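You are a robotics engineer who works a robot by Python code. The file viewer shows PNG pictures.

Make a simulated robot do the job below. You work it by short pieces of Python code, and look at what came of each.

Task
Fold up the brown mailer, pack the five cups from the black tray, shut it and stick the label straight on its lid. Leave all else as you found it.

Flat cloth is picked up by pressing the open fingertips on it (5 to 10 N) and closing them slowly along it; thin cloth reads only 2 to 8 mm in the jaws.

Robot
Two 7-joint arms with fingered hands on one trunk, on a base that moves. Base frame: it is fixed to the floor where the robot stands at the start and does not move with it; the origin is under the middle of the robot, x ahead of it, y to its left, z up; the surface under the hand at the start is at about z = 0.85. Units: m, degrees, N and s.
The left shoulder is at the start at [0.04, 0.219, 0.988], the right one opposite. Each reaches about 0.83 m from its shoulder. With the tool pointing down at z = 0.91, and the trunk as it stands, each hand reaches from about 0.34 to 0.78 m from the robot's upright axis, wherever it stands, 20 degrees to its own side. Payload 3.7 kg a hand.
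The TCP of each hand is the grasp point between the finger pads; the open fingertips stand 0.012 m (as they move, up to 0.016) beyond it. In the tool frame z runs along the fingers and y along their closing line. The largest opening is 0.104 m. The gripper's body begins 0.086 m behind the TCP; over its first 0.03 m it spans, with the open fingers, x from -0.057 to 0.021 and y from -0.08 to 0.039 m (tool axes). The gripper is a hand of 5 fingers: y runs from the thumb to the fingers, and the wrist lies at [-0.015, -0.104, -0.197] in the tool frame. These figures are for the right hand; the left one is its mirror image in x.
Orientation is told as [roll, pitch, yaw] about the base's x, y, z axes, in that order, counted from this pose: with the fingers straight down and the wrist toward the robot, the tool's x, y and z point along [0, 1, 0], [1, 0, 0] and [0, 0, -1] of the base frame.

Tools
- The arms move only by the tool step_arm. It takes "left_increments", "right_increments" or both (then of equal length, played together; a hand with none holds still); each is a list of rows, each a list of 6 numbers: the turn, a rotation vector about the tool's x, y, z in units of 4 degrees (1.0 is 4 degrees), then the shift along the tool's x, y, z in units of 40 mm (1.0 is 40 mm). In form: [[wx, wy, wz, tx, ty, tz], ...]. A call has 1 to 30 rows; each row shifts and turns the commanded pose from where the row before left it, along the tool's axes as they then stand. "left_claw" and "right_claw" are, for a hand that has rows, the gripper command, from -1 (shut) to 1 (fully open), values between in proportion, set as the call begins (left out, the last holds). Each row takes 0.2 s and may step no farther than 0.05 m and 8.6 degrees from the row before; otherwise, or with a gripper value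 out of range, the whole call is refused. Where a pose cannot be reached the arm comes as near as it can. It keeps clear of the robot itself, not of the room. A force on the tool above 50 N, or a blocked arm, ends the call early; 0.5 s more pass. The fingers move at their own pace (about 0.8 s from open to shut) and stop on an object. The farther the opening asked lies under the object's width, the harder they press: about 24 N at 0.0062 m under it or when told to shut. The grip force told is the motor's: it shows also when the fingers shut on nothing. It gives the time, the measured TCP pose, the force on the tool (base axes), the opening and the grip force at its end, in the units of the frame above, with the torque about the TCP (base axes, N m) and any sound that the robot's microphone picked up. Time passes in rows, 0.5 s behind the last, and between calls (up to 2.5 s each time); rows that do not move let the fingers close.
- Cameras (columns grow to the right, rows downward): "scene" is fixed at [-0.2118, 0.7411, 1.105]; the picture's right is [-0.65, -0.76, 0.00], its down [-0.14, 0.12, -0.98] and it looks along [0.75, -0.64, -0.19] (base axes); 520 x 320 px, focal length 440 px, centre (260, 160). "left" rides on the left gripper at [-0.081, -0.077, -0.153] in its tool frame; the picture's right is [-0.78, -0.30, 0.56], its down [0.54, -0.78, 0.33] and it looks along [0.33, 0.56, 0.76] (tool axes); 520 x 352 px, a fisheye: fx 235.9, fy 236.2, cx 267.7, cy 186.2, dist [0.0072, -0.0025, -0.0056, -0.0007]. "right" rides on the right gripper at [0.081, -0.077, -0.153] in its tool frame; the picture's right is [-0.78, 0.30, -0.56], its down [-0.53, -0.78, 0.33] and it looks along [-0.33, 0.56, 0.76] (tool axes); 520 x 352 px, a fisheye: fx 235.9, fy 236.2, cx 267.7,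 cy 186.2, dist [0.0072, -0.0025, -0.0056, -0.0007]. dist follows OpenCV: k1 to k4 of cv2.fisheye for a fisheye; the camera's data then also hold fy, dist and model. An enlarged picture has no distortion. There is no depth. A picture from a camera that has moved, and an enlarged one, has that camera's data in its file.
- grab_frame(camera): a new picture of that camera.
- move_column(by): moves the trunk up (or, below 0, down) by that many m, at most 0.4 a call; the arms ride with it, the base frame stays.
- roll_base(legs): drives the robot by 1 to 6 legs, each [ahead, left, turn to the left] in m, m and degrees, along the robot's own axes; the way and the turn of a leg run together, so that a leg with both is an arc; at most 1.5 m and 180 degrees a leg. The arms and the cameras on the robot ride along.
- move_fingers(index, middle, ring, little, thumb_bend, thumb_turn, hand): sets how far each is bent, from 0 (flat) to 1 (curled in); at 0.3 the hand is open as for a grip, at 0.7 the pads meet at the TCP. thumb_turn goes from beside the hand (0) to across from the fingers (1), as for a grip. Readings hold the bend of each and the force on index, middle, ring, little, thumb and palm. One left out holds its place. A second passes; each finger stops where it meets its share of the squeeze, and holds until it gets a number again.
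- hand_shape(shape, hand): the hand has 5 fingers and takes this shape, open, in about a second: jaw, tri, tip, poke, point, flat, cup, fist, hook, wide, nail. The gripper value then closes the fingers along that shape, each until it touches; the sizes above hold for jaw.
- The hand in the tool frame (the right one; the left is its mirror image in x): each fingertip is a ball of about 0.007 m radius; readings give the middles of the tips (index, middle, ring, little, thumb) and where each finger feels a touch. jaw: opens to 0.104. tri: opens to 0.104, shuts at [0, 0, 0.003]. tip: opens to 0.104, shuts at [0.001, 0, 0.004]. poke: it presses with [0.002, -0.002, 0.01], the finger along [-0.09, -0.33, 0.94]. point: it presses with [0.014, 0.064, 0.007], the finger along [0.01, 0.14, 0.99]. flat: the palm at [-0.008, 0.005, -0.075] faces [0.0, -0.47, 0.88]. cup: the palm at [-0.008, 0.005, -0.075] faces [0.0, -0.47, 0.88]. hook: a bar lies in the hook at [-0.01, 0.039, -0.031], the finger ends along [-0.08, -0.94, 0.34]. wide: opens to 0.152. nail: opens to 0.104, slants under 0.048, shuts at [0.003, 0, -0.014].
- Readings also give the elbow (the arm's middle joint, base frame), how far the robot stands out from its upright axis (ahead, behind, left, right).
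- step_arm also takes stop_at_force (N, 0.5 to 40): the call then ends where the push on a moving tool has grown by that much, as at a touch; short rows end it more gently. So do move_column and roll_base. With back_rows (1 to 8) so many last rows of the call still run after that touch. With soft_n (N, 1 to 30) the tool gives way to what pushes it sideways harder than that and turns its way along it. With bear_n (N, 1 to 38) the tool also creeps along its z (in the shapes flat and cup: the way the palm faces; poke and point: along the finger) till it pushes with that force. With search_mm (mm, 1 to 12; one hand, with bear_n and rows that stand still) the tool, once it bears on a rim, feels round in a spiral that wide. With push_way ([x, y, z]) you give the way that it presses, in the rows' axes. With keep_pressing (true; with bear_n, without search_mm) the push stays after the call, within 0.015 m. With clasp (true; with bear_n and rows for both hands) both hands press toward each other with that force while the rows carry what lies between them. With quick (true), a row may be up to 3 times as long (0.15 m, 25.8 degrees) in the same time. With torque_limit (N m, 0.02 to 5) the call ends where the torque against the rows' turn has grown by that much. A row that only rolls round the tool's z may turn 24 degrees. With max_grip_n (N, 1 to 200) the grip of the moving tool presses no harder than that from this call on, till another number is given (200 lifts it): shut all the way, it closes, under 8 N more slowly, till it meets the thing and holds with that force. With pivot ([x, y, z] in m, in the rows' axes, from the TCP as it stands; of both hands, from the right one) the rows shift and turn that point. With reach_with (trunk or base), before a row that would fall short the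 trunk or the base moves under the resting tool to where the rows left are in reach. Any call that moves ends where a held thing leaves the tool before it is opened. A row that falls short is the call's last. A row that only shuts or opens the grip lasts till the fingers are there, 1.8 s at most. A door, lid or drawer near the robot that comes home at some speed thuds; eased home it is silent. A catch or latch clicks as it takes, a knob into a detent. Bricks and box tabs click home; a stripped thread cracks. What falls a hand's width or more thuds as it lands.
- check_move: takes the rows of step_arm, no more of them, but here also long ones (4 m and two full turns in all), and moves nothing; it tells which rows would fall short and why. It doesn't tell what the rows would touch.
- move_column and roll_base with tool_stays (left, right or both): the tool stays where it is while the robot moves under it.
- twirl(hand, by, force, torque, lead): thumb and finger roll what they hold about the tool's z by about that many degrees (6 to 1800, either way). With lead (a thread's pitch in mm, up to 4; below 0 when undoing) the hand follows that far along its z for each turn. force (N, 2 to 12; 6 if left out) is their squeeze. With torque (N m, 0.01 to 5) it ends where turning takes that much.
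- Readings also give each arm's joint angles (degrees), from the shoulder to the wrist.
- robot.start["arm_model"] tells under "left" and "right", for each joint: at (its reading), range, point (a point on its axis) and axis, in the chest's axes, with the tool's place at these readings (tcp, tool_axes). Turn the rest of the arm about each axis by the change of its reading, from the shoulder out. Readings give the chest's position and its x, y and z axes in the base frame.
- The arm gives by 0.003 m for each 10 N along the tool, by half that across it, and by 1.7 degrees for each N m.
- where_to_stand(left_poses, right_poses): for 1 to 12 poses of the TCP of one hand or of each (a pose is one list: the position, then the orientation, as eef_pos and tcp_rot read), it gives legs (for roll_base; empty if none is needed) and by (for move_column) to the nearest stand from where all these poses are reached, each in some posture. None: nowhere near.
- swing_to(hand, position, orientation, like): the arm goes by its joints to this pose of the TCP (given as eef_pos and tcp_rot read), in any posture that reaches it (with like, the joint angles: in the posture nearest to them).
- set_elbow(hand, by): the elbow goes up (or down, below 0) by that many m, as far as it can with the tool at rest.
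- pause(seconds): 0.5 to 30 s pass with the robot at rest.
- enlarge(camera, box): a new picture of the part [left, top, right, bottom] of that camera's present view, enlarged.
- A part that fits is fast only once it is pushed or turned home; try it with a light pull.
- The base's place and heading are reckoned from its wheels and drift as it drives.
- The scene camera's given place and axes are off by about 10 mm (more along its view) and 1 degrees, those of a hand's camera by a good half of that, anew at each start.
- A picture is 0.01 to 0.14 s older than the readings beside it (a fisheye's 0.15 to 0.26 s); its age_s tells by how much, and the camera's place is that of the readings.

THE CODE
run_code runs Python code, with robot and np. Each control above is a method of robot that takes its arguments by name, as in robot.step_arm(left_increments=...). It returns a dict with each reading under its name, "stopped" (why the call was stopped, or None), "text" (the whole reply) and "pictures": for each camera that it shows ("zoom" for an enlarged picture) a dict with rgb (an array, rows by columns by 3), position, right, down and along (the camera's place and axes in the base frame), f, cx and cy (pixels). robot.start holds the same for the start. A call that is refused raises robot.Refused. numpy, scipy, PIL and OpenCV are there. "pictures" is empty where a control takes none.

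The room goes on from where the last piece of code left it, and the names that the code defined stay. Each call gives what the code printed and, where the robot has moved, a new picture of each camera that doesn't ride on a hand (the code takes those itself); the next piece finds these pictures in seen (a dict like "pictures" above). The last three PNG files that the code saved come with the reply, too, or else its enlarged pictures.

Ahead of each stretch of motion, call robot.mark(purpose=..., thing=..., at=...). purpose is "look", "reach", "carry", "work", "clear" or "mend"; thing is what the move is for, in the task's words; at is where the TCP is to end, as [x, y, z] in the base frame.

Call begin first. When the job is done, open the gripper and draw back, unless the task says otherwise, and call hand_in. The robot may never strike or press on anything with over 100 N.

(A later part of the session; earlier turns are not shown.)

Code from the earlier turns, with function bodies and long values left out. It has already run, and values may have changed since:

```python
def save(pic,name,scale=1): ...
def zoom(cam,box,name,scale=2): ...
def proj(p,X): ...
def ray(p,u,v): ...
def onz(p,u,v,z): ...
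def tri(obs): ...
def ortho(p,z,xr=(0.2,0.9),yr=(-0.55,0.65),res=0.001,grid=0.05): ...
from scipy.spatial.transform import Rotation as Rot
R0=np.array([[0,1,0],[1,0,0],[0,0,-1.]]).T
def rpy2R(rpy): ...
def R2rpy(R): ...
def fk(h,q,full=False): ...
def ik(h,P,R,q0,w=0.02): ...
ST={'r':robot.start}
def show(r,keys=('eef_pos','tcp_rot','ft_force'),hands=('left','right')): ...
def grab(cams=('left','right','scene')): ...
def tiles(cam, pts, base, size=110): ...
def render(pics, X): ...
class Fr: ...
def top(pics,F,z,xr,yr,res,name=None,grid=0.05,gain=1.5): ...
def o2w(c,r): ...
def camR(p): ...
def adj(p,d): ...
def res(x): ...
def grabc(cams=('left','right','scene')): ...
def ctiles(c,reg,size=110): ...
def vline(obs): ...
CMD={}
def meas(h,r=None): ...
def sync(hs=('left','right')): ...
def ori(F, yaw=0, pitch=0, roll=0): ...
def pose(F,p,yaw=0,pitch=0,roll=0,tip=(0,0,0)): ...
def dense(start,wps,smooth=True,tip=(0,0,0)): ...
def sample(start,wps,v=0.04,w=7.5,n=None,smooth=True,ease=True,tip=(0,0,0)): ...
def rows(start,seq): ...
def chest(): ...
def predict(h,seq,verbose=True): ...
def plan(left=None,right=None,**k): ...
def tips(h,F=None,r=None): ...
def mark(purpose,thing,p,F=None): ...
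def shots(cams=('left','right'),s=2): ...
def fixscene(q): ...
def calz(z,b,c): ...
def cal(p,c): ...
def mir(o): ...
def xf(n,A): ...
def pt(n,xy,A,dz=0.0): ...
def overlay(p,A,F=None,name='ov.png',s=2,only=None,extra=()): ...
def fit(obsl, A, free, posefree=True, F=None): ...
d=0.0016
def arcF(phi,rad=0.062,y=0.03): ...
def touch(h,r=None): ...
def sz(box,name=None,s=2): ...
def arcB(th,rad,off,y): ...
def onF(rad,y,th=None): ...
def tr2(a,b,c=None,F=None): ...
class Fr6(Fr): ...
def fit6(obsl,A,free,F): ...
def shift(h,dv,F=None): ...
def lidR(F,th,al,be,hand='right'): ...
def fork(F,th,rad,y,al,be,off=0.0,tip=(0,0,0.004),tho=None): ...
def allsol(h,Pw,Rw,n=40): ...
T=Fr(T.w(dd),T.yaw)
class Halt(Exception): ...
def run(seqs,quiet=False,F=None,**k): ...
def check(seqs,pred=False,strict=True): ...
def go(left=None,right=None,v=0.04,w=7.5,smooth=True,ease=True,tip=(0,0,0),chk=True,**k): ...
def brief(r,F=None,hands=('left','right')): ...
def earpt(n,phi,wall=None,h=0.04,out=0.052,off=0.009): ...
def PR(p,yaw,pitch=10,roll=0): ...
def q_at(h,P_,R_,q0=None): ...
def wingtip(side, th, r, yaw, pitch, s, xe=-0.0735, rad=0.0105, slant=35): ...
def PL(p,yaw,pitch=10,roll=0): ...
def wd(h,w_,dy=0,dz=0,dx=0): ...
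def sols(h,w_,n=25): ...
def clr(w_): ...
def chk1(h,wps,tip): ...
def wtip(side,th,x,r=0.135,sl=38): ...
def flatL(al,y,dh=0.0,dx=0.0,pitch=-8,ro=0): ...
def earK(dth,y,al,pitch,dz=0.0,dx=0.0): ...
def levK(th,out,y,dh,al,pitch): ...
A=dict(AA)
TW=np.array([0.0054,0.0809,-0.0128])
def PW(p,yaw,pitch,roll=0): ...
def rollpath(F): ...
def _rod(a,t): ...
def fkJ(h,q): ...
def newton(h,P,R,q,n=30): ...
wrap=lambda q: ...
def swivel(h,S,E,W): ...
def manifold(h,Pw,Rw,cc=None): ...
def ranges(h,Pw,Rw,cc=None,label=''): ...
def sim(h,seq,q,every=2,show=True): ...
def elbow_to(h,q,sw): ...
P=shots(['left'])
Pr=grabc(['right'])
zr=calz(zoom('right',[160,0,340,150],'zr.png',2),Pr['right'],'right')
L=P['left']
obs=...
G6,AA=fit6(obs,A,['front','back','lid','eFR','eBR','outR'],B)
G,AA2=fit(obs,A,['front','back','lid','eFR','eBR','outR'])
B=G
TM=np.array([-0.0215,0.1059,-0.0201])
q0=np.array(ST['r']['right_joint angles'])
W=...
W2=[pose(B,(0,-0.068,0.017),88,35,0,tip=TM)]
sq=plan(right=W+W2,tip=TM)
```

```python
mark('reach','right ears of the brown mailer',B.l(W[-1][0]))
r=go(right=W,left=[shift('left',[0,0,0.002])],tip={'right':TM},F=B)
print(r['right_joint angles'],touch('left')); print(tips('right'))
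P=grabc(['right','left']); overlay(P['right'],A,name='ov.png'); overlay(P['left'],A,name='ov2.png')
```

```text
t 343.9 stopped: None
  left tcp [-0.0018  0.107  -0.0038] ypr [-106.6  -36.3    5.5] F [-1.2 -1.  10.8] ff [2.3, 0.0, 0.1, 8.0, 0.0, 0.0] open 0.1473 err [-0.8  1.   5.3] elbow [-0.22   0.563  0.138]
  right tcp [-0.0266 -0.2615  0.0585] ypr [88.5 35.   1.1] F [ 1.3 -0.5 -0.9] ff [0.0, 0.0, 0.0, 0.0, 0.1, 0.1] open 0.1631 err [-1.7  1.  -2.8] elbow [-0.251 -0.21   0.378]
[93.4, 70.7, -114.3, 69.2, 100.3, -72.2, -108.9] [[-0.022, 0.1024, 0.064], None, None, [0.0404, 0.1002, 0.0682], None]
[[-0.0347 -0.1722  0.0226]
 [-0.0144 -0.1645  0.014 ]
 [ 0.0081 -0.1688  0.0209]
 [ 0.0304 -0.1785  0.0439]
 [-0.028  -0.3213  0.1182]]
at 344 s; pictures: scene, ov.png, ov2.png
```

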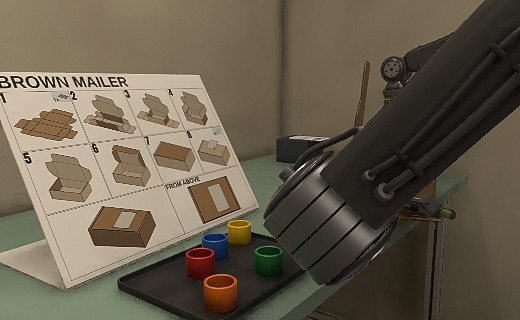

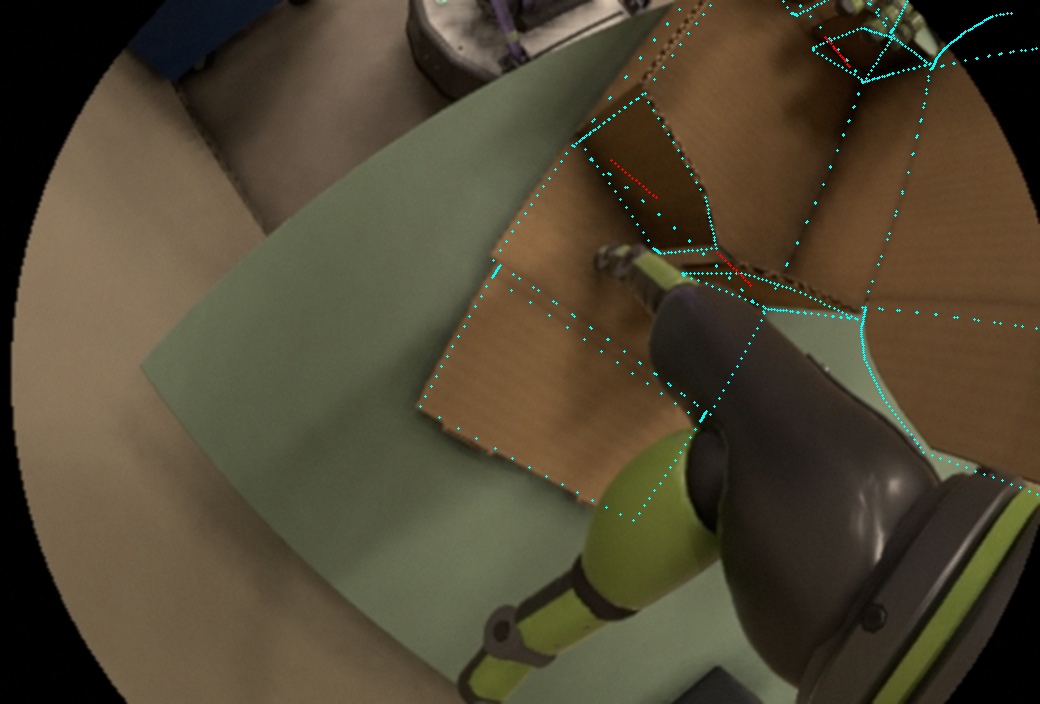

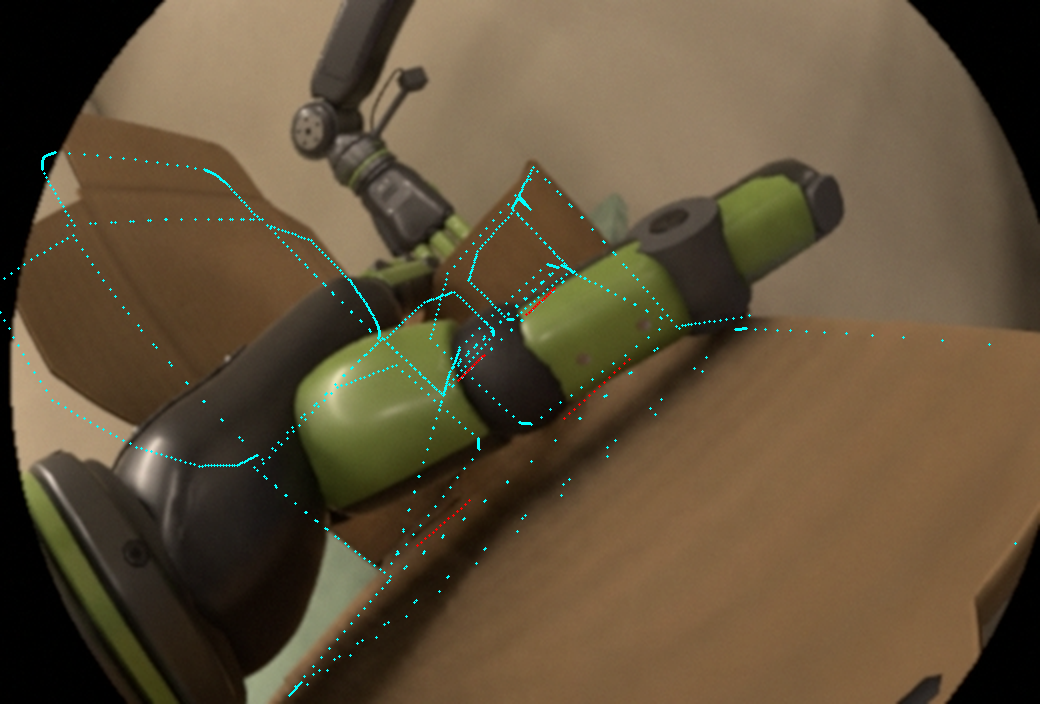

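```python
r=ST['r']; print(r['left_bend'],r['left_fingertips'],r['left_touch'],r['left_ft_torque'],r['left_grip_force']); print(tips('left'))
P=grabc(['right']); zr=calz(zoom('right',[270,0,480,190],'zr.png',2),P['right'],'right')
```

```text
[0.12, 0.0, 0.0, 0.0, 0.33, 0.02] [[-0.0083, 0.0837, -0.0127], [0.0112, 0.1059, -0.0201], [0.033, 0.0983, -0.0238], [0.0522, 0.0752, -0.0351], [-0.1084, -0.0253, -0.0786]] [[-0.0133, 0.0483, -0.0501], None, None, [0.0481, 0.0381, -0.057], None] [0.15, -0.35, -0.04] 5.0
[[-0.0282  0.0517  0.0553]
 [-0.0138  0.0345  0.0759]
 [ 0.0094  0.0376  0.076 ]
 [ 0.0342  0.0577  0.0729]
 [-0.0952  0.1979  0.0359]]
at 344 s; pictures: zr.png
```

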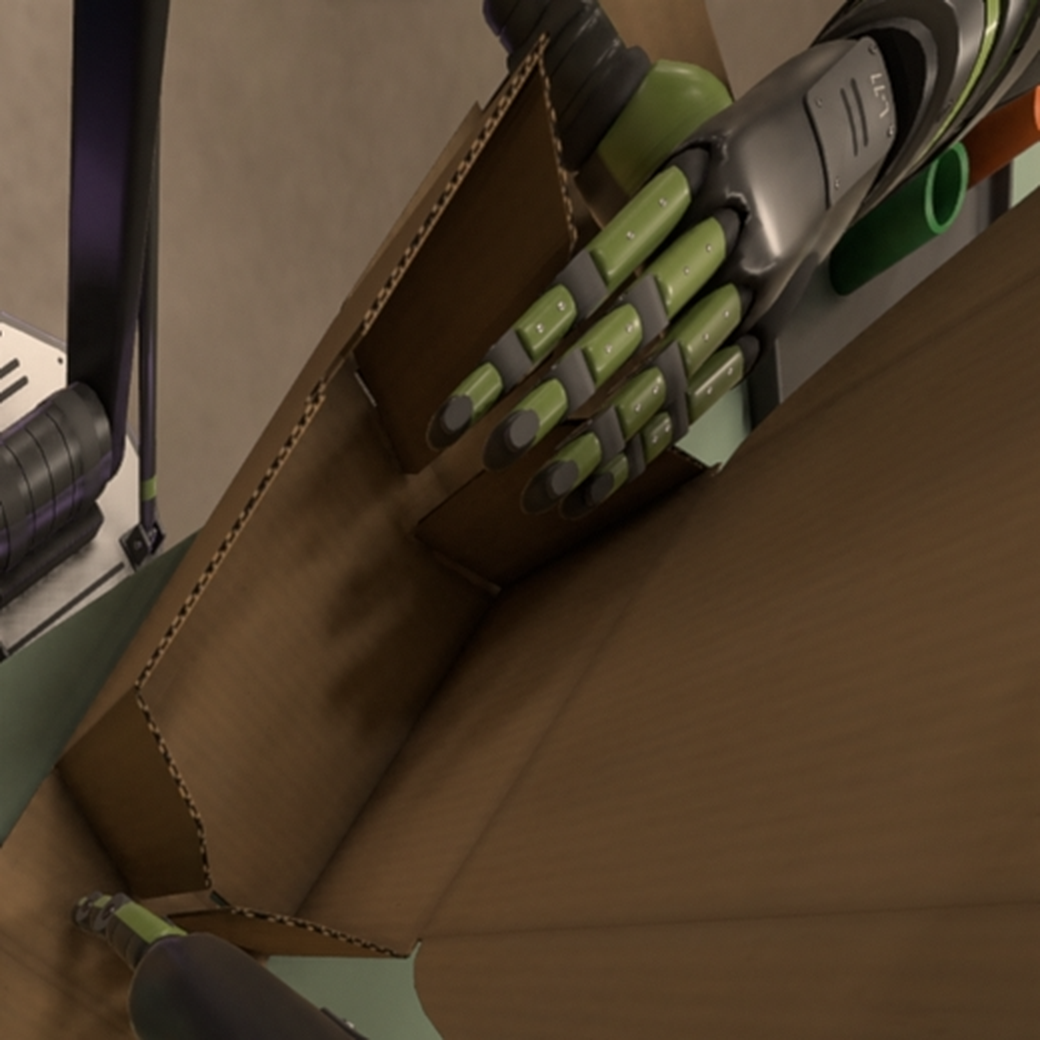

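```python
w=pose(B,(0.002,-0.069,0.018),88,35,0,tip=TM)
mark('work','right ears of the brown mailer',B.l(w[0]))
r=go(right=[w],tip=TM,F=B,v=0.014)
print(touch('left'),touch('right')); print(tips('right'))
P=grabc(['right','left']); overlay(P['right'],dict(A,eFR=138,eBR=138),name='ov.png'); save(P['right'],'right.png',2)
```

```text
t 346.8 stopped: None
  left tcp [-0.0019  0.107  -0.0041] ypr [-106.6  -36.2    5.4] F [-1.1 -1.   9.8] ff [2.7, 0.0, 0.0, 6.6, 0.0, 0.0] open 0.1474 err [-0.9  1.1  5. ] elbow [-0.22   0.56   0.136]
  right tcp [-0.0248 -0.1657  0.061 ] ypr [88.2 35.   1.1] F [ 0.7 -1.3  0.9] ff [0.5, 0.0, 0.0, 0.6, 0.0, 0.0] open 0.1635 err [-1.9  0.7 -1.3] elbow [-0.271 -0.222  0.38 ]
[[-0.022, 0.1018, 0.0645], None, None, [0.0437, 0.1004, 0.0695], None] [[-0.037, -0.0695, 0.0278], None, None, [0.0345, -0.0881, 0.0477], None]
[[-0.0324 -0.0764  0.0251]
 [-0.0121 -0.0688  0.0165]
 [ 0.0114 -0.0723  0.0244]
 [ 0.0291 -0.0938  0.0448]
 [-0.0266 -0.2256  0.1207]]
at 347 s; pictures: scene, ov.png, right.png
```

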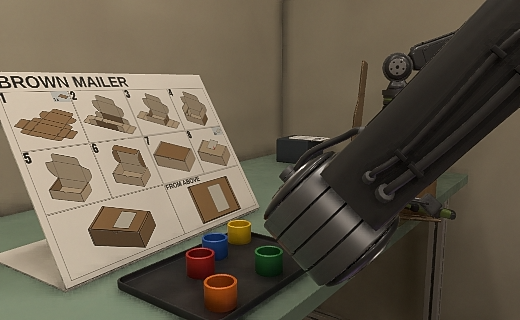

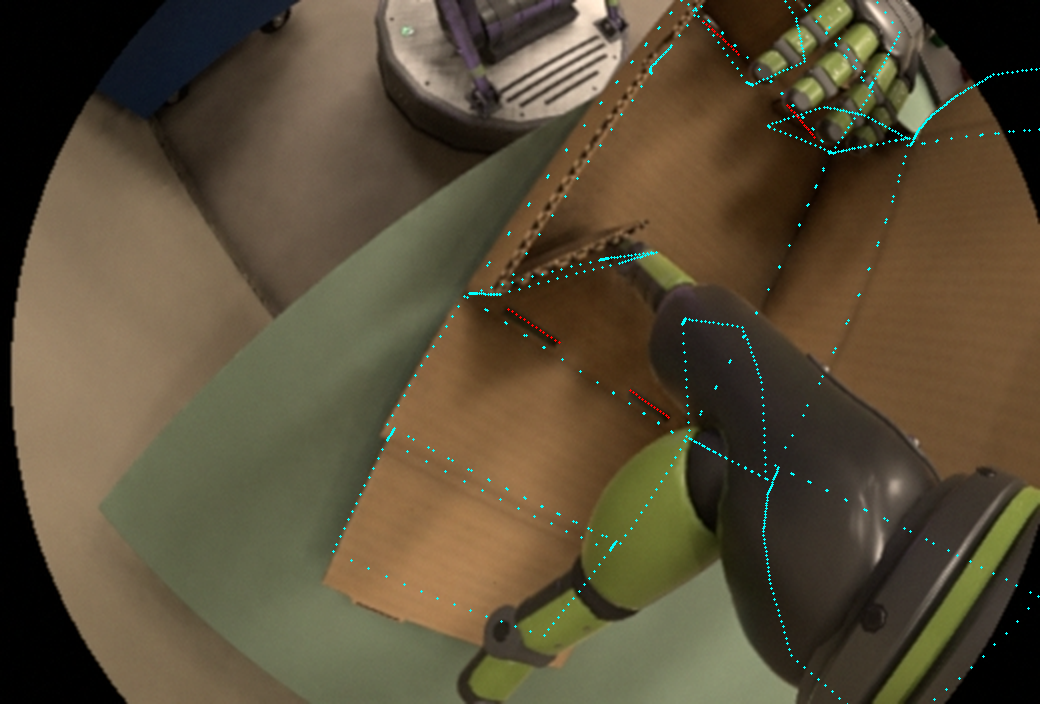

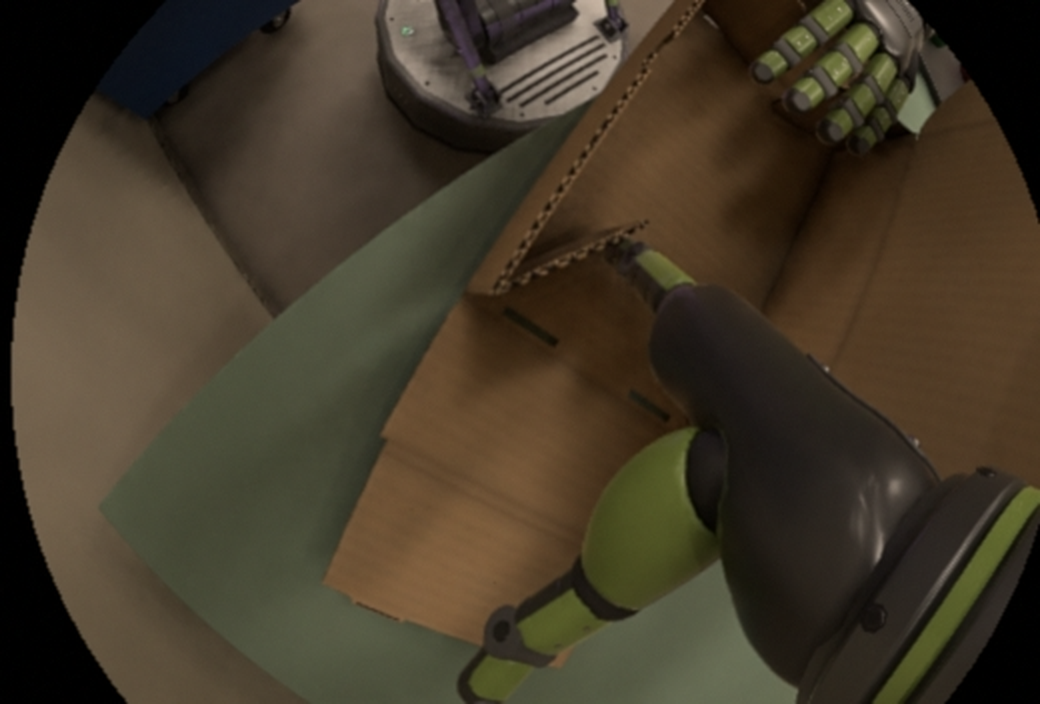

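```python
w=pose(B,(0.009,-0.064,0.017),94,29,0,tip=TM)
mark('work','rear right ear of the brown mailer',B.l(w[0]))
r=go(right=[w],tip=TM,F=B,v=0.01,w=3)
print(touch('left'),touch('right')); print(tips('right'))
P=grabc(['right','left']); overlay(P['right'],dict(A,eFR=140,eBR=138,outR=25),name='ov.png'); save(P['left'],'left.png',2)
```

```text
t 348.2 stopped: None
  left tcp [-0.0023  0.1077 -0.0029] ypr [-106.2  -36.2    5. ] F [ 0.2 -1.   8.2] ff [2.1, 0.0, 0.0, 6.4, 0.0, 0.1] open 0.1474 err [-1.2  1.8  6.2] elbow [-0.22   0.563  0.135]
  right tcp [-0.0063 -0.1659  0.0489] ypr [93.9 28.5  0.7] F [2.5 1.6 0.9] ff [3.7, 0.0, 0.1, 0.7, 0.0, 0.0] open 0.1605 err [-1.   1.7 -1.9] elbow [-0.254 -0.211  0.377]
[[-0.0217, 0.1034, 0.0653], None, None, [0.0459, 0.1017, 0.0739], None] [[-0.0254, -0.0709, 0.0229], None, None, [0.0482, -0.0747, 0.0405], None]
[[-0.021  -0.0773  0.0217]
 [-0.0037 -0.0638  0.0157]
 [ 0.02   -0.0657  0.0235]
 [ 0.0426 -0.0803  0.0432]
 [-0.0017 -0.232   0.1015]]
at 348 s; pictures: scene, ov.png, left.png
```

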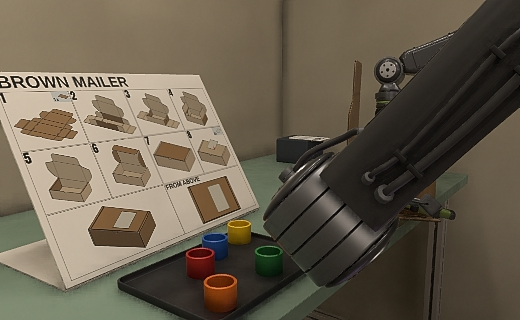

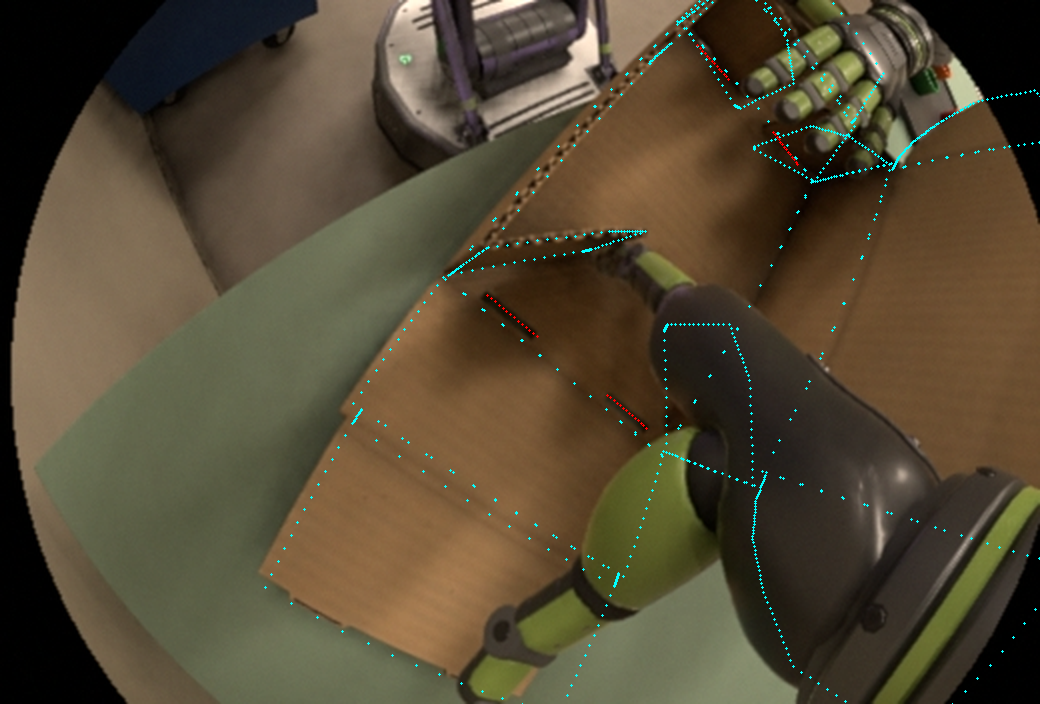

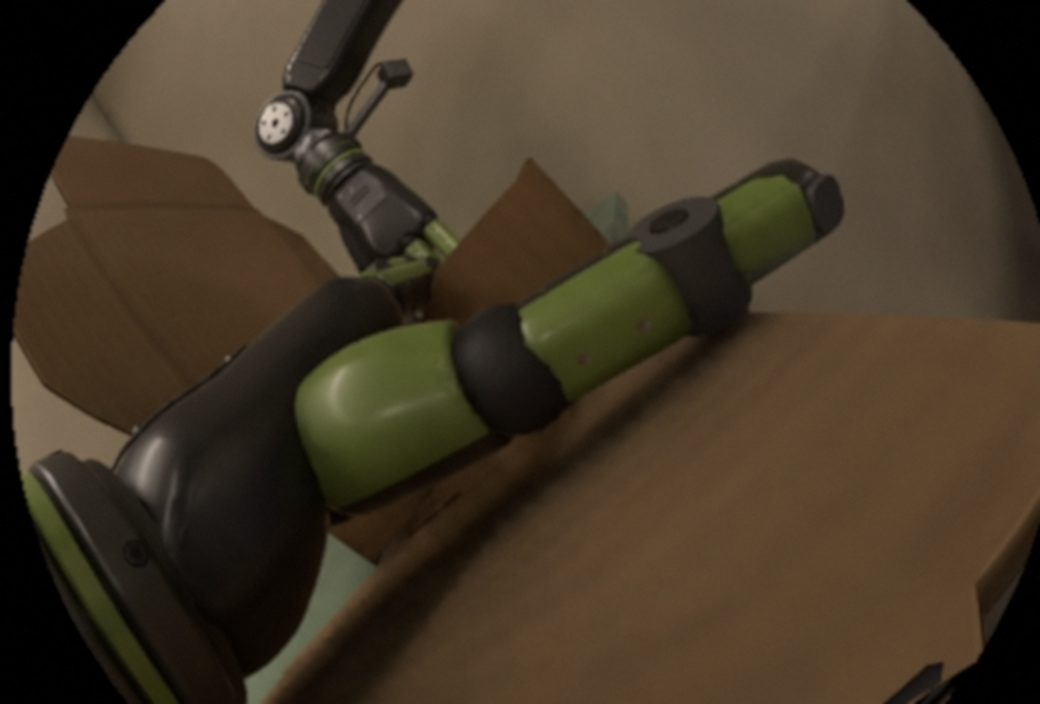

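```python
def edgetip(side,th,yaw,pitch,s,x=-0.012,L=0.154,base=70,rad=0.0095):
    t=np.radians(th); ps=np.radians(yaw); sg=np.radians(base+pitch)
    e=np.array([0,side*np.cos(t),np.sin(t)]); no=np.array([0,side*np.sin(t),-np.cos(t)])
    f=np.array([np.cos(sg)*np.cos(ps),np.cos(sg)*np.sin(ps),-np.sin(sg)])
    E=np.array([x,side*0.1212,d])+L*e
    n=np.cross(f,[1,0,0]); n/=np.linalg.norm(n); n*=np.sign(n[1]*side)
    p=E+rad*n+s*f; p[0]=x
    gap=(p-E)@no
    if gap<0.009: p=p+no*(0.009-gap)
    return p
def rolled(h,pivot,ang,axis):
    P_,R_=CMD[h]; Q=Rot.from_rotvec(B.R@np.array(axis,float)/np.linalg.norm(axis)*np.radians(ang)).as_matrix(); o=B.w(pivot)
    return o+Q@(P_-o),Q@R_
print(B.l(CMD['right'][0]+CMD['right'][1]@TW))
out=[PW((-0.006,-0.115,0.035),90,28),PW((-0.012,-0.16,0.09),80,24),PW((-0.016,-0.24,0.10),40,18),PW((-0.016,-0.292,0.075),18,16),PW((-0.014,-0.292,0.04),15,15)]
lift=[PW(edgetip(-1,th,yaw,pit,s),yaw,pit) for th,yaw,pit,s in [(20,15,15,0.015),(35,25,10,0.014),(50,40,3,0.015),(65,55,-5,0.017),(80,68,-10,0.019),(90,72,-12,0.02)]]
q0=np.array(ST['r']['right_joint angles'])
s1=sample(CMD['right'],out,tip=TW); s2=sample(s1[-1],lift,tip=TW,v=0.025)
q1=sim('right',s1,q0); q2=sim('right',s2,q1)
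th_=np.array([0,-0.083,-0.0146]); cam_=np.array([0.081,-0.077,-0.153])
print('thumb min y',min(T.l(p+R@th_)[1] for p,R in s1+s2),'cam',min(T.l(p+R@cam_)[1] for p,R in s1+s2))
print([np.round(B.l(p+R@TW),3).tolist() for p,R in lift])
print(robot.check_move(right_increments=rows(CMD['right'],(s1+s2)[::2]))['text'])
wl=rolled('left',(-0.022,0.103,0.065),3,(np.cos(np.radians(-106)),np.sin(np.radians(-106)),0)); print(Rot.from_matrix(B.R.T@wl[1]@R0.T).as_euler('ZYX',degrees=True), B.l(wl[0]+wl[1]@np.array([0.048,0.04,-0.057]))-B.l(CMD['left'][0]+CMD['left'][1]@np.array([0.048,0.04,-0.057])))
```

```text
[-0.0161 -0.0912  0.0227]
0 [  94.   70. -114.   78.  105.  -72. -104.] elb [-0.247 -0.208  0.378] wr [ 0.029 -0.175  0.282] sw -107  
2 [  99.   71. -112.   65.  111.  -83. -107.] elb [-0.253 -0.211  0.387] wr [ 0.033 -0.249  0.334] sw -103  
4 [  98.   73. -111.   59.  114.  -82. -101.] elb [-0.263 -0.216  0.385] wr [ 0.016 -0.293  0.336] sw -102  
6 [  98.   75. -111.   54.  117.  -80.  -94.] elb [-0.272 -0.22   0.382] wr [-0.004 -0.329  0.335] sw -103  
8 [  96.   76. -111.   49.  120.  -78.  -86.] elb [-0.279 -0.223  0.38 ] wr [-0.024 -0.359  0.331] sw -104  
10 [  92.   76. -111.   43.  126.  -72.  -79.] elb [-0.278 -0.222  0.372] wr [-0.04  -0.384  0.311] sw -108  
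12 [  85.   77. -112.   46.  132.  -63.  -76.] elb [-0.283 -0.224  0.361] wr [-0.052 -0.379  0.266] sw -115  
0 [  87.   79. -113.   52.  129.  -61.  -72.] elb [-0.295 -0.228  0.364] wr [-0.056 -0.367  0.265] sw -113  
2 [  89.   81. -110.   52.  132.  -69.  -84.] elb [-0.302 -0.23   0.368] wr [-0.059 -0.375  0.291] sw -108  
4 [  87.   77. -108.   44.  139.  -79.  -99.] elb [-0.282 -0.224  0.366] wr [-0.048 -0.387  0.297] sw -109  
6 [  83.   70. -106.   33.  146.  -91. -113.] elb [-0.25  -0.209  0.356] wr [-0.028 -0.39   0.293] sw -110  
8 [  80.   62. -105.   21.  148. -104. -124.] elb [-0.212 -0.184  0.342] wr [ 0.003 -0.376  0.284] sw -112  
10 [  81.   63. -105.   30.  148. -104. -125.] elb [-0.216 -0.188  0.345] wr [ 0.017 -0.352  0.276] sw -111  
thumb min y -0.3941145011679039 cam -0.3367806330936569
[[-0.012, -0.275, 0.039], [-0.012, -0.256, 0.075], [-0.012, -0.227, 0.103], [-0.012, -0.189, 0.122], [-0.012, -0.153, 0.131], [-0.012, -0.13, 0.134]]
every row is in reach
right fingertips at the last pose, as now bent (base frame): [[0.371, -0.174, 0.997], [0.382, -0.162, 0.991], [0.407, -0.166, 0.995], [0.433, -0.185, 1.0], [0.414, -0.345, 0.951]]
[-107.7335  -35.7664    8.0122] [ 0.     -0.      0.0033]
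at 350 s; pictures: scene
```

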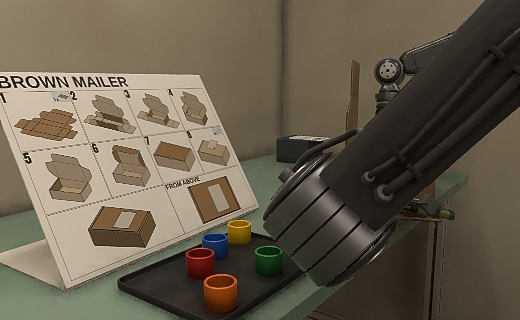

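```python
out=[PW((-0.006,-0.115,0.035),86,28),PW((-0.012,-0.16,0.085),65,27),PW((-0.016,-0.24,0.095),28,24),PW((-0.016,-0.288,0.072),10,21),PW((-0.014,-0.29,0.04),8,20)]
LW=[(20,8,20,0.015),(35,15,18,0.014),(50,28,14,0.015),(65,45,6,0.017),(80,60,-4,0.019),(90,68,-9,0.02)]
lift=[PW(edgetip(-1,th,yaw,pit,s),yaw,pit) for th,yaw,pit,s in LW]
s1=sample(CMD['right'],out,tip=TW); s2=sample(s1[-1],lift,tip=TW,v=0.025)
q1=sim('right',s1,q0,3); q2=sim('right',s2,q1)
print('thumb min y',min(T.l(p+R@th_)[1] for p,R in s1+s2))
mark('reach','right side wall of the brown mailer',B.l(out[-1][0]))
r=go(right=out,left=[wl],tip={'right':TW},F=B,right_claw=1.0)
print(touch('left'),touch('right')); print(tips('right'))
P=grabc(['right','left']); overlay(P['right'],dict(A,eFR=97,eBR=97,outR=22),name='ov.png'); save(P['left'],'left.png',2)
```

```text
0 [  94.   71. -115.   80.  104.  -71. -102.] elb [-0.251 -0.21   0.377] wr [ 0.023 -0.17   0.279] sw -107  
3 [ 100.   75. -113.   74.  106.  -78.  -91.] elb [-0.273 -0.22   0.386] wr [ 0.014 -0.233  0.328] sw -102  
6 [ 101.   78. -112.   68.  108.  -78.  -79.] elb [-0.291 -0.227  0.385] wr [-0.007 -0.283  0.338] sw -100  
9 [ 101.   80. -112.   63.  109.  -75.  -66.] elb [-0.301 -0.23   0.383] wr [-0.026 -0.323  0.339] sw -100  
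12 [  94.   80. -114.   55.  117.  -64.  -58.] elb [-0.297 -0.229  0.373] wr [-0.044 -0.356  0.294] sw -109  
13 [  91.   79. -115.   54.  120.  -61.  -59.] elb [-0.294 -0.228  0.369] wr [-0.046 -0.355  0.277] sw -112  
0 [  92.   81. -115.   59.  117.  -60.  -56.] elb [-0.303 -0.231  0.37 ] wr [-0.049 -0.343  0.276] sw -110  
2 [  97.   84. -112.   64.  115.  -67.  -61.] elb [-0.321 -0.236  0.375] wr [-0.054 -0.339  0.312] sw -103  
4 [  99.   84. -110.   63.  119.  -73.  -75.] elb [-0.321 -0.236  0.377] wr [-0.052 -0.343  0.329] sw -100  
6 [  97.   82. -110.   58.  128.  -78.  -90.] elb [-0.307 -0.232  0.377] wr [-0.043 -0.351  0.327] sw -101  
8 [  93.   77. -109.   51.  138.  -85. -104.] elb [-0.284 -0.224  0.374] wr [-0.028 -0.355  0.314] sw -105  
10 [  87.   71. -108.   44.  145.  -94. -116.] elb [-0.253 -0.211  0.364] wr [-0.004 -0.349  0.293] sw -109  
11 [  86.   70. -108.   42.  147.  -96. -118.] elb [-0.246 -0.207  0.361] wr [ 0.002 -0.346  0.287] sw -110  
thumb min y -0.36965606706830745
t 353.7 stopped: None
  left tcp [ 0.0019  0.1061 -0.0044] ypr [-108.3  -36.     8.5] F [-0.3 -0.5  7.5] ff [2.4, 0.0, 0.0, 5.8, 0.0, 0.0] open 0.1473 err [-0.7  1.2  3.6] elbow [-0.218  0.564  0.14 ]
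  right tcp [-0.0932 -0.3049  0.053 ] ypr [ 8.  20.7  0.3] F [-0.4 -0.3  1. ] ff [0.0, 0.0, 0.0, 0.0, 0.0, 0.0] open 0.152 err [-0.3  1.7 -2.6] elbow [-0.299 -0.227  0.365]
[[-0.0214, 0.1039, 0.0645], None, None, [0.0462, 0.1088, 0.073], None] None
[[-0.0116 -0.2873  0.038 ]
 [-0.0102 -0.3037  0.0367]
 [-0.0055 -0.3217  0.0387]
 [-0.0016 -0.3394  0.0609]
 [-0.1653 -0.3149  0.0961]]
at 354 s; pictures: scene, ov.png, left.png
```

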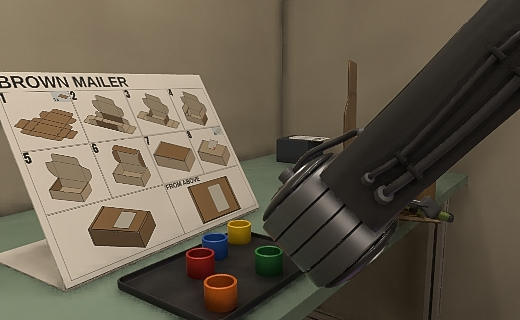

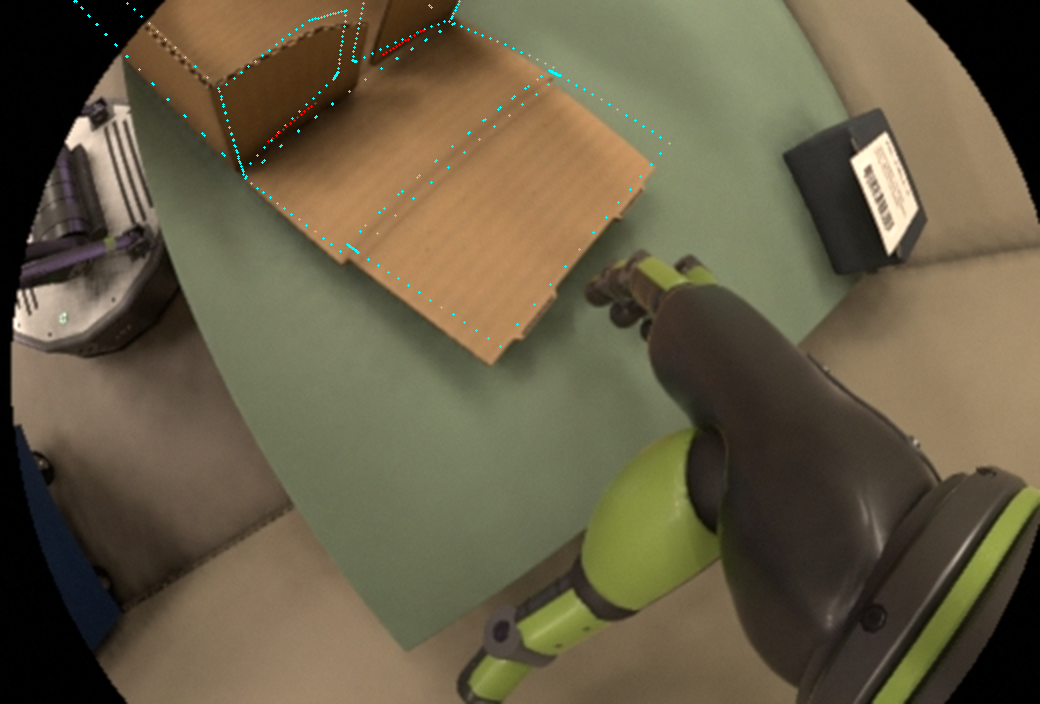

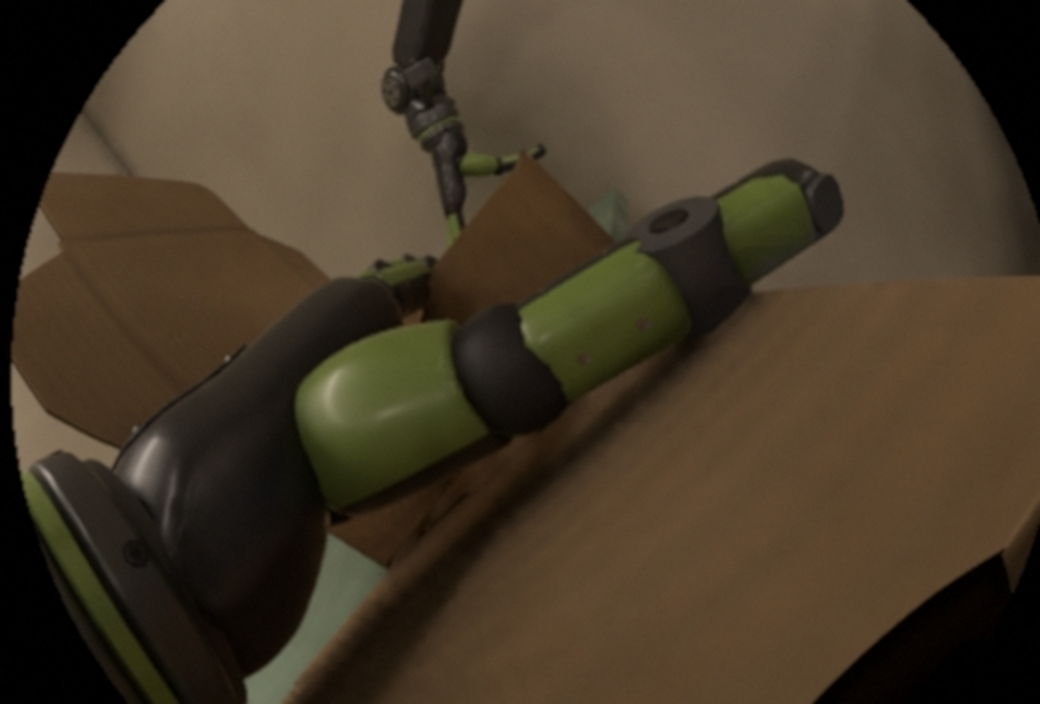

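```python
Rp=P['right']
obs=[(Rp,(492,365),'inR',(-0.0712,-0.274),0),(Rp,(655,167),'inR',(0.0712,-0.274),0),(Rp,(344,263),'outR',(-0.0785,-0.1955),0),(Rp,(242,174),'base',(-0.0785,-0.121),0),(Rp,(217,87),'front',(-0.151,-0.1187),0),(Rp,(452,22),'base',(0.0772,-0.121),0),(Rp,(373,63),'eBR',(0.082,-0.19),0),(Rp,(366,22),'eFR',(-0.133,-0.1915),0),(P['left'],(524,153),'front',(-0.151,0.1187),0),(P['left'],(388,567),'base',(0.0785,0.1212),0)]
G,AA=fit(obs,dict(A,eFR=88,eBR=88,outR=15),['outR','eFR','eBR','front'])
if np.linalg.norm(G.o-B.o)<0.008 and abs(G.yaw-B.yaw)<3: B=G; A.update(AA)
th0=float(np.clip(AA['outR'],8,22))
p0=edgetip(-1,th0,8,20,0.014)
lift=[PW(p0+[0,-0.007,0],8,20),PW(p0+[0,0.001,0.004],8,20)]+[PW(edgetip(-1,th,yaw,pit,s),yaw,pit) for th,yaw,pit,s in [((th0+35)/2,11,19,0.012)]+LW[1:4]]
mark('work','right side wall of the brown mailer',B.l(lift[-1][0]))
r=go(right=lift,left=[shift('left',[0,0,-0.001])],tip={'right':TW},F=B,v=0.016)
print(touch('left'),touch('right')); print(tips('right'))
P=grabc(['right','left']); overlay(P['right'],dict(A,outR=65,eFR=90,eBR=90),name='ov.png'); save(P['left'],'left.png',2)
```

```text
origin in T [-0.0511 -0.0076  0.    ] yaw in T 21.16 {'outR': 13.6, 'eFR': 86.6, 'eBR': 89.2, 'front': 89.3} res [2.2 0.9 1.1 2.2 0.6 1.4 5.6 0.2 0.5 5.5]
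t 356.2 stopped: None
  left tcp [ 0.0007  0.1062 -0.0049] ypr [-108.1  -36.     8.6] F [0.5 0.2 7.6] ff [3.3, 0.0, 0.1, 4.5, 0.0, 0.0] open 0.1473 err [-0.2  1.2  4.1] elbow [-0.219  0.566  0.14 ]
  right tcp [-0.0672 -0.2542  0.1158] ypr [45.   6.6  0.7] F [ 0.2  0.2 -1. ] ff [0.3, 0.0, 0.1, 0.0, 0.0, 0.0] open 0.152 err [-1.2  0.2 -3. ] elbow [-0.306 -0.231  0.377]
[[-0.0222, 0.1051, 0.0631], None, None, [0.0444, 0.1104, 0.0722], None] [[-0.0165, -0.184, 0.1394], None, None, None, None]
[[-0.0131 -0.1901  0.1209]
 [-0.0005 -0.2023  0.12  ]
 [ 0.0137 -0.2143  0.1223]
 [ 0.0237 -0.2301  0.1441]
 [-0.1246 -0.3115  0.1399]]
at 356 s; pictures: scene, ov.png, left.png
```

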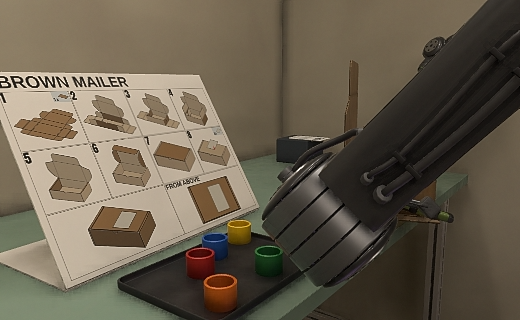

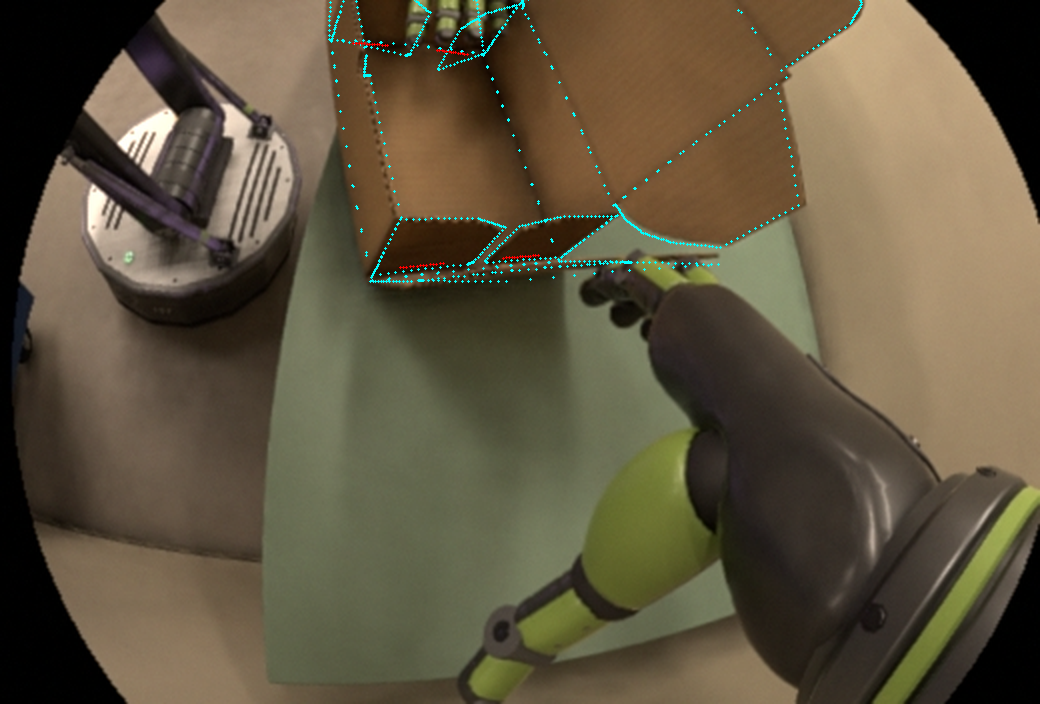

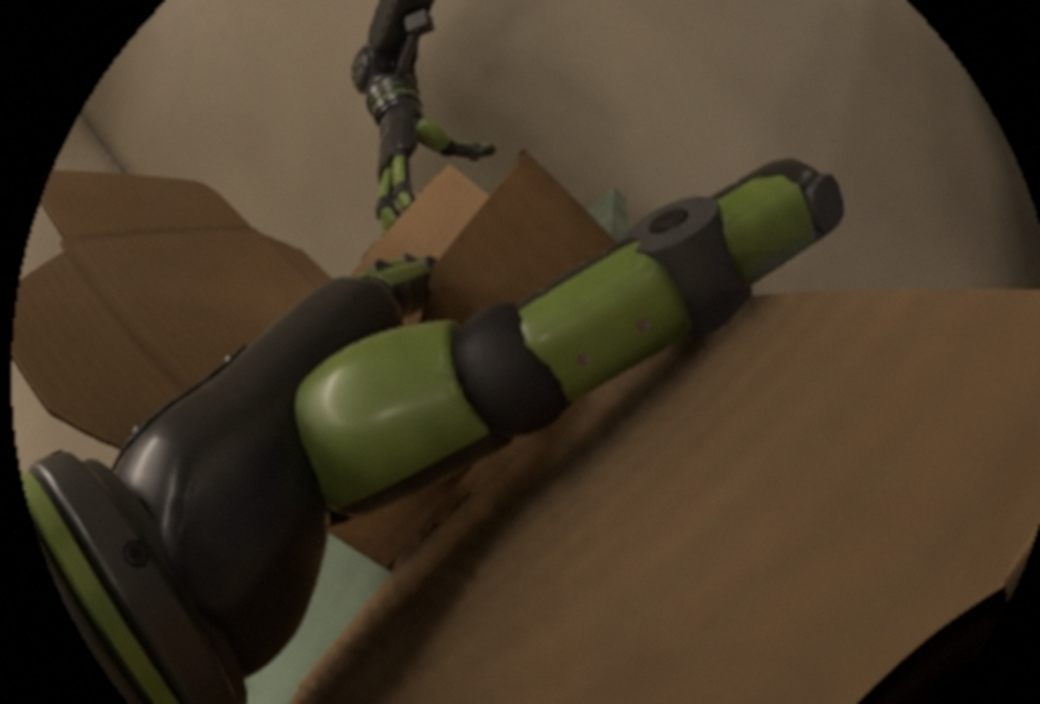

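```python
def ktip(side,k,a=0.058,x=-0.012,off=0.0088):
    t=np.radians(k)
    if k<=90: K=np.array([0.1212,0.0759]); aa=a
    else: K=np.array([0.1142,0.0759]); aa=a-0.007
    p=K+aa*np.array([-np.sin(t),np.cos(t)])+off*np.array([np.cos(t),np.sin(t)])
    return np.array([x,side*p[0],p[1]])
W=[PW(edgetip(-1,th,yaw,pit,s),yaw,pit) for th,yaw,pit,s in LW[4:]]+[PW(ktip(-1,20,0.057),72,-10),PW(ktip(-1,45,0.056),75,-11)]
mark('work','right side wall of the brown mailer',B.l(W[-1][0]))
r=go(right=W,left=[shift('left',[0,-0.004,-0.001],B)],tip={'right':TW},F=B,v=0.016)
print(touch('left'),touch('right')); print(tips('right'))
P=grabc(['right','left']); overlay(P['right'],dict(A,outR=90,brR=45,eFR=90,eBR=90),name='ov.png'); save(P['left'],'left.png',2)
```

```text
t 358.4 stopped: None
  left tcp [-0.0008  0.102  -0.0065] ypr [-107.9  -36.1    8.4] F [0.4 1.  6.2] ff [4.3, 0.0, 0.0, 1.9, 0.0, 0.0] open 0.1474 err [-1.6  1.1  3.5] elbow [-0.219  0.562  0.138]
  right tcp [-0.0277 -0.1638  0.0916] ypr [ 74.8 -11.2   1. ] F [-0.1 -2.8  1.2] ff [2.2, 0.0, 0.1, 0.1, 0.0, 0.0] open 0.1512 err [-1.  -0.2 -2.1] elbow [-0.248 -0.206  0.356]
[[-0.0247, 0.1005, 0.0621], None, None, [0.0442, 0.1072, 0.0722], None] [[-0.0143, -0.0767, 0.1205], None, None, None, None]
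[[-0.0133 -0.0851  0.1228]
 [ 0.0031 -0.0908  0.1211]
 [ 0.0212 -0.0949  0.1237]
 [ 0.0361 -0.1099  0.1431]
 [-0.0498 -0.2454  0.0897]]
at 358 s; pictures: scene, ov.png, left.png
```

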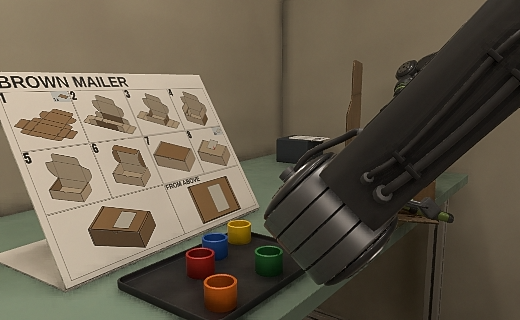

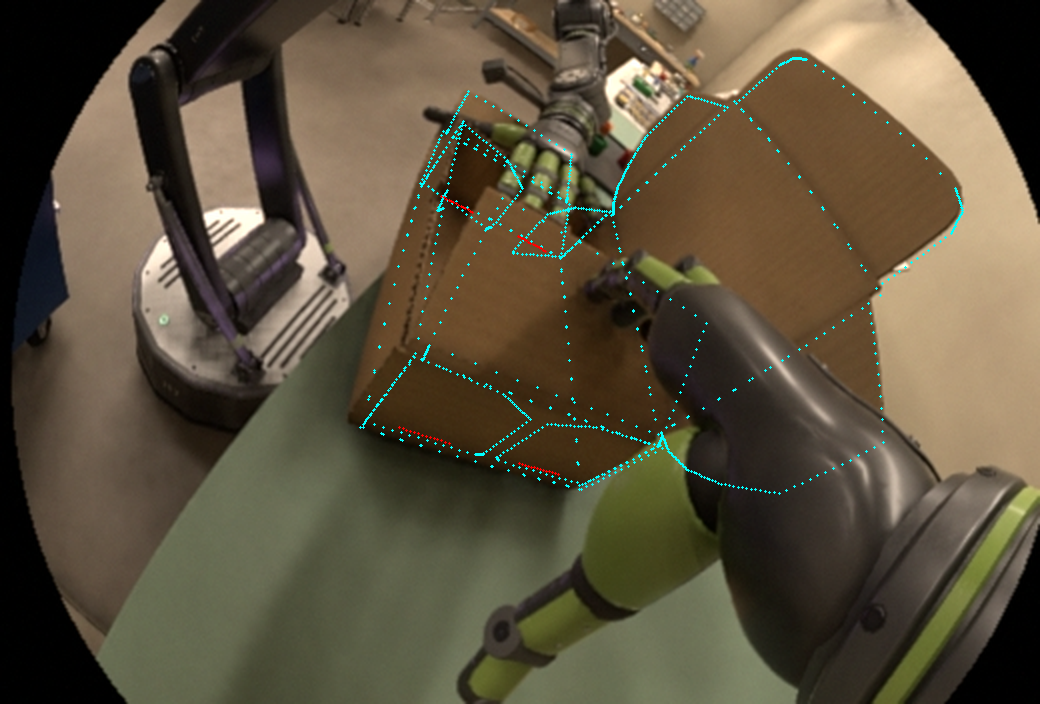

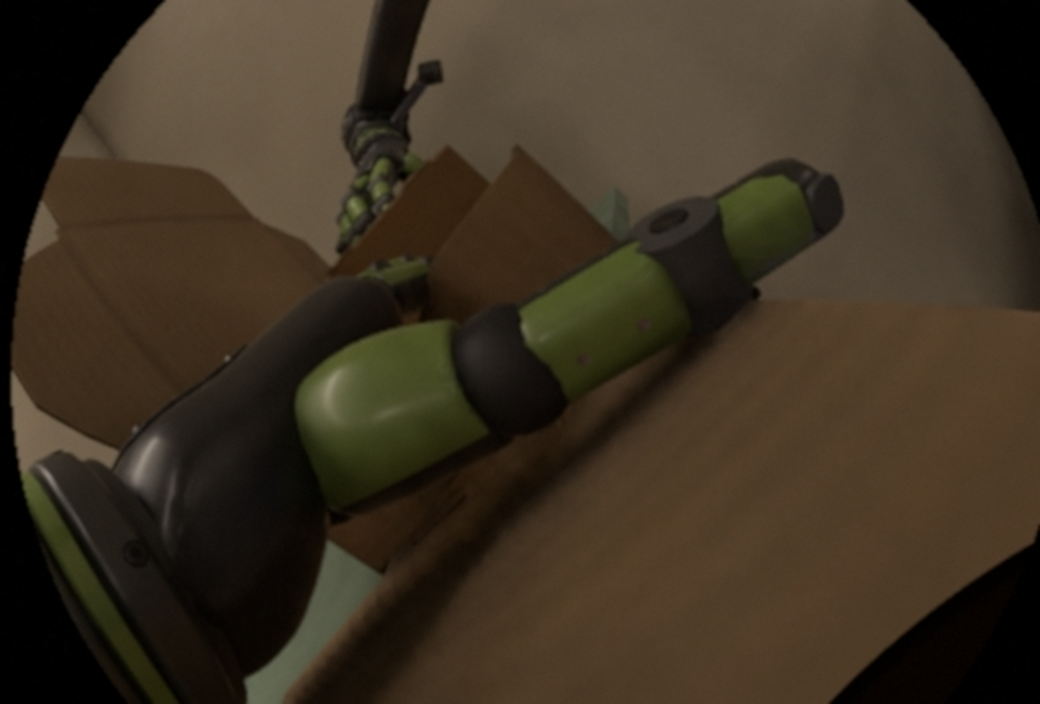

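```python
A.update(outR=90,brR=45,eFR=90,eBR=90)
P=grabc(['right','left']); zr=calz(zoom('right',[160,70,350,260],'zr.png',2),P['right'],'right')
overlay(zr,A,name='ov.png',only=['base','front','back','outR','brR','inR','lid'])
```

```text
at 358 s; pictures: zr.png, ov.png
```

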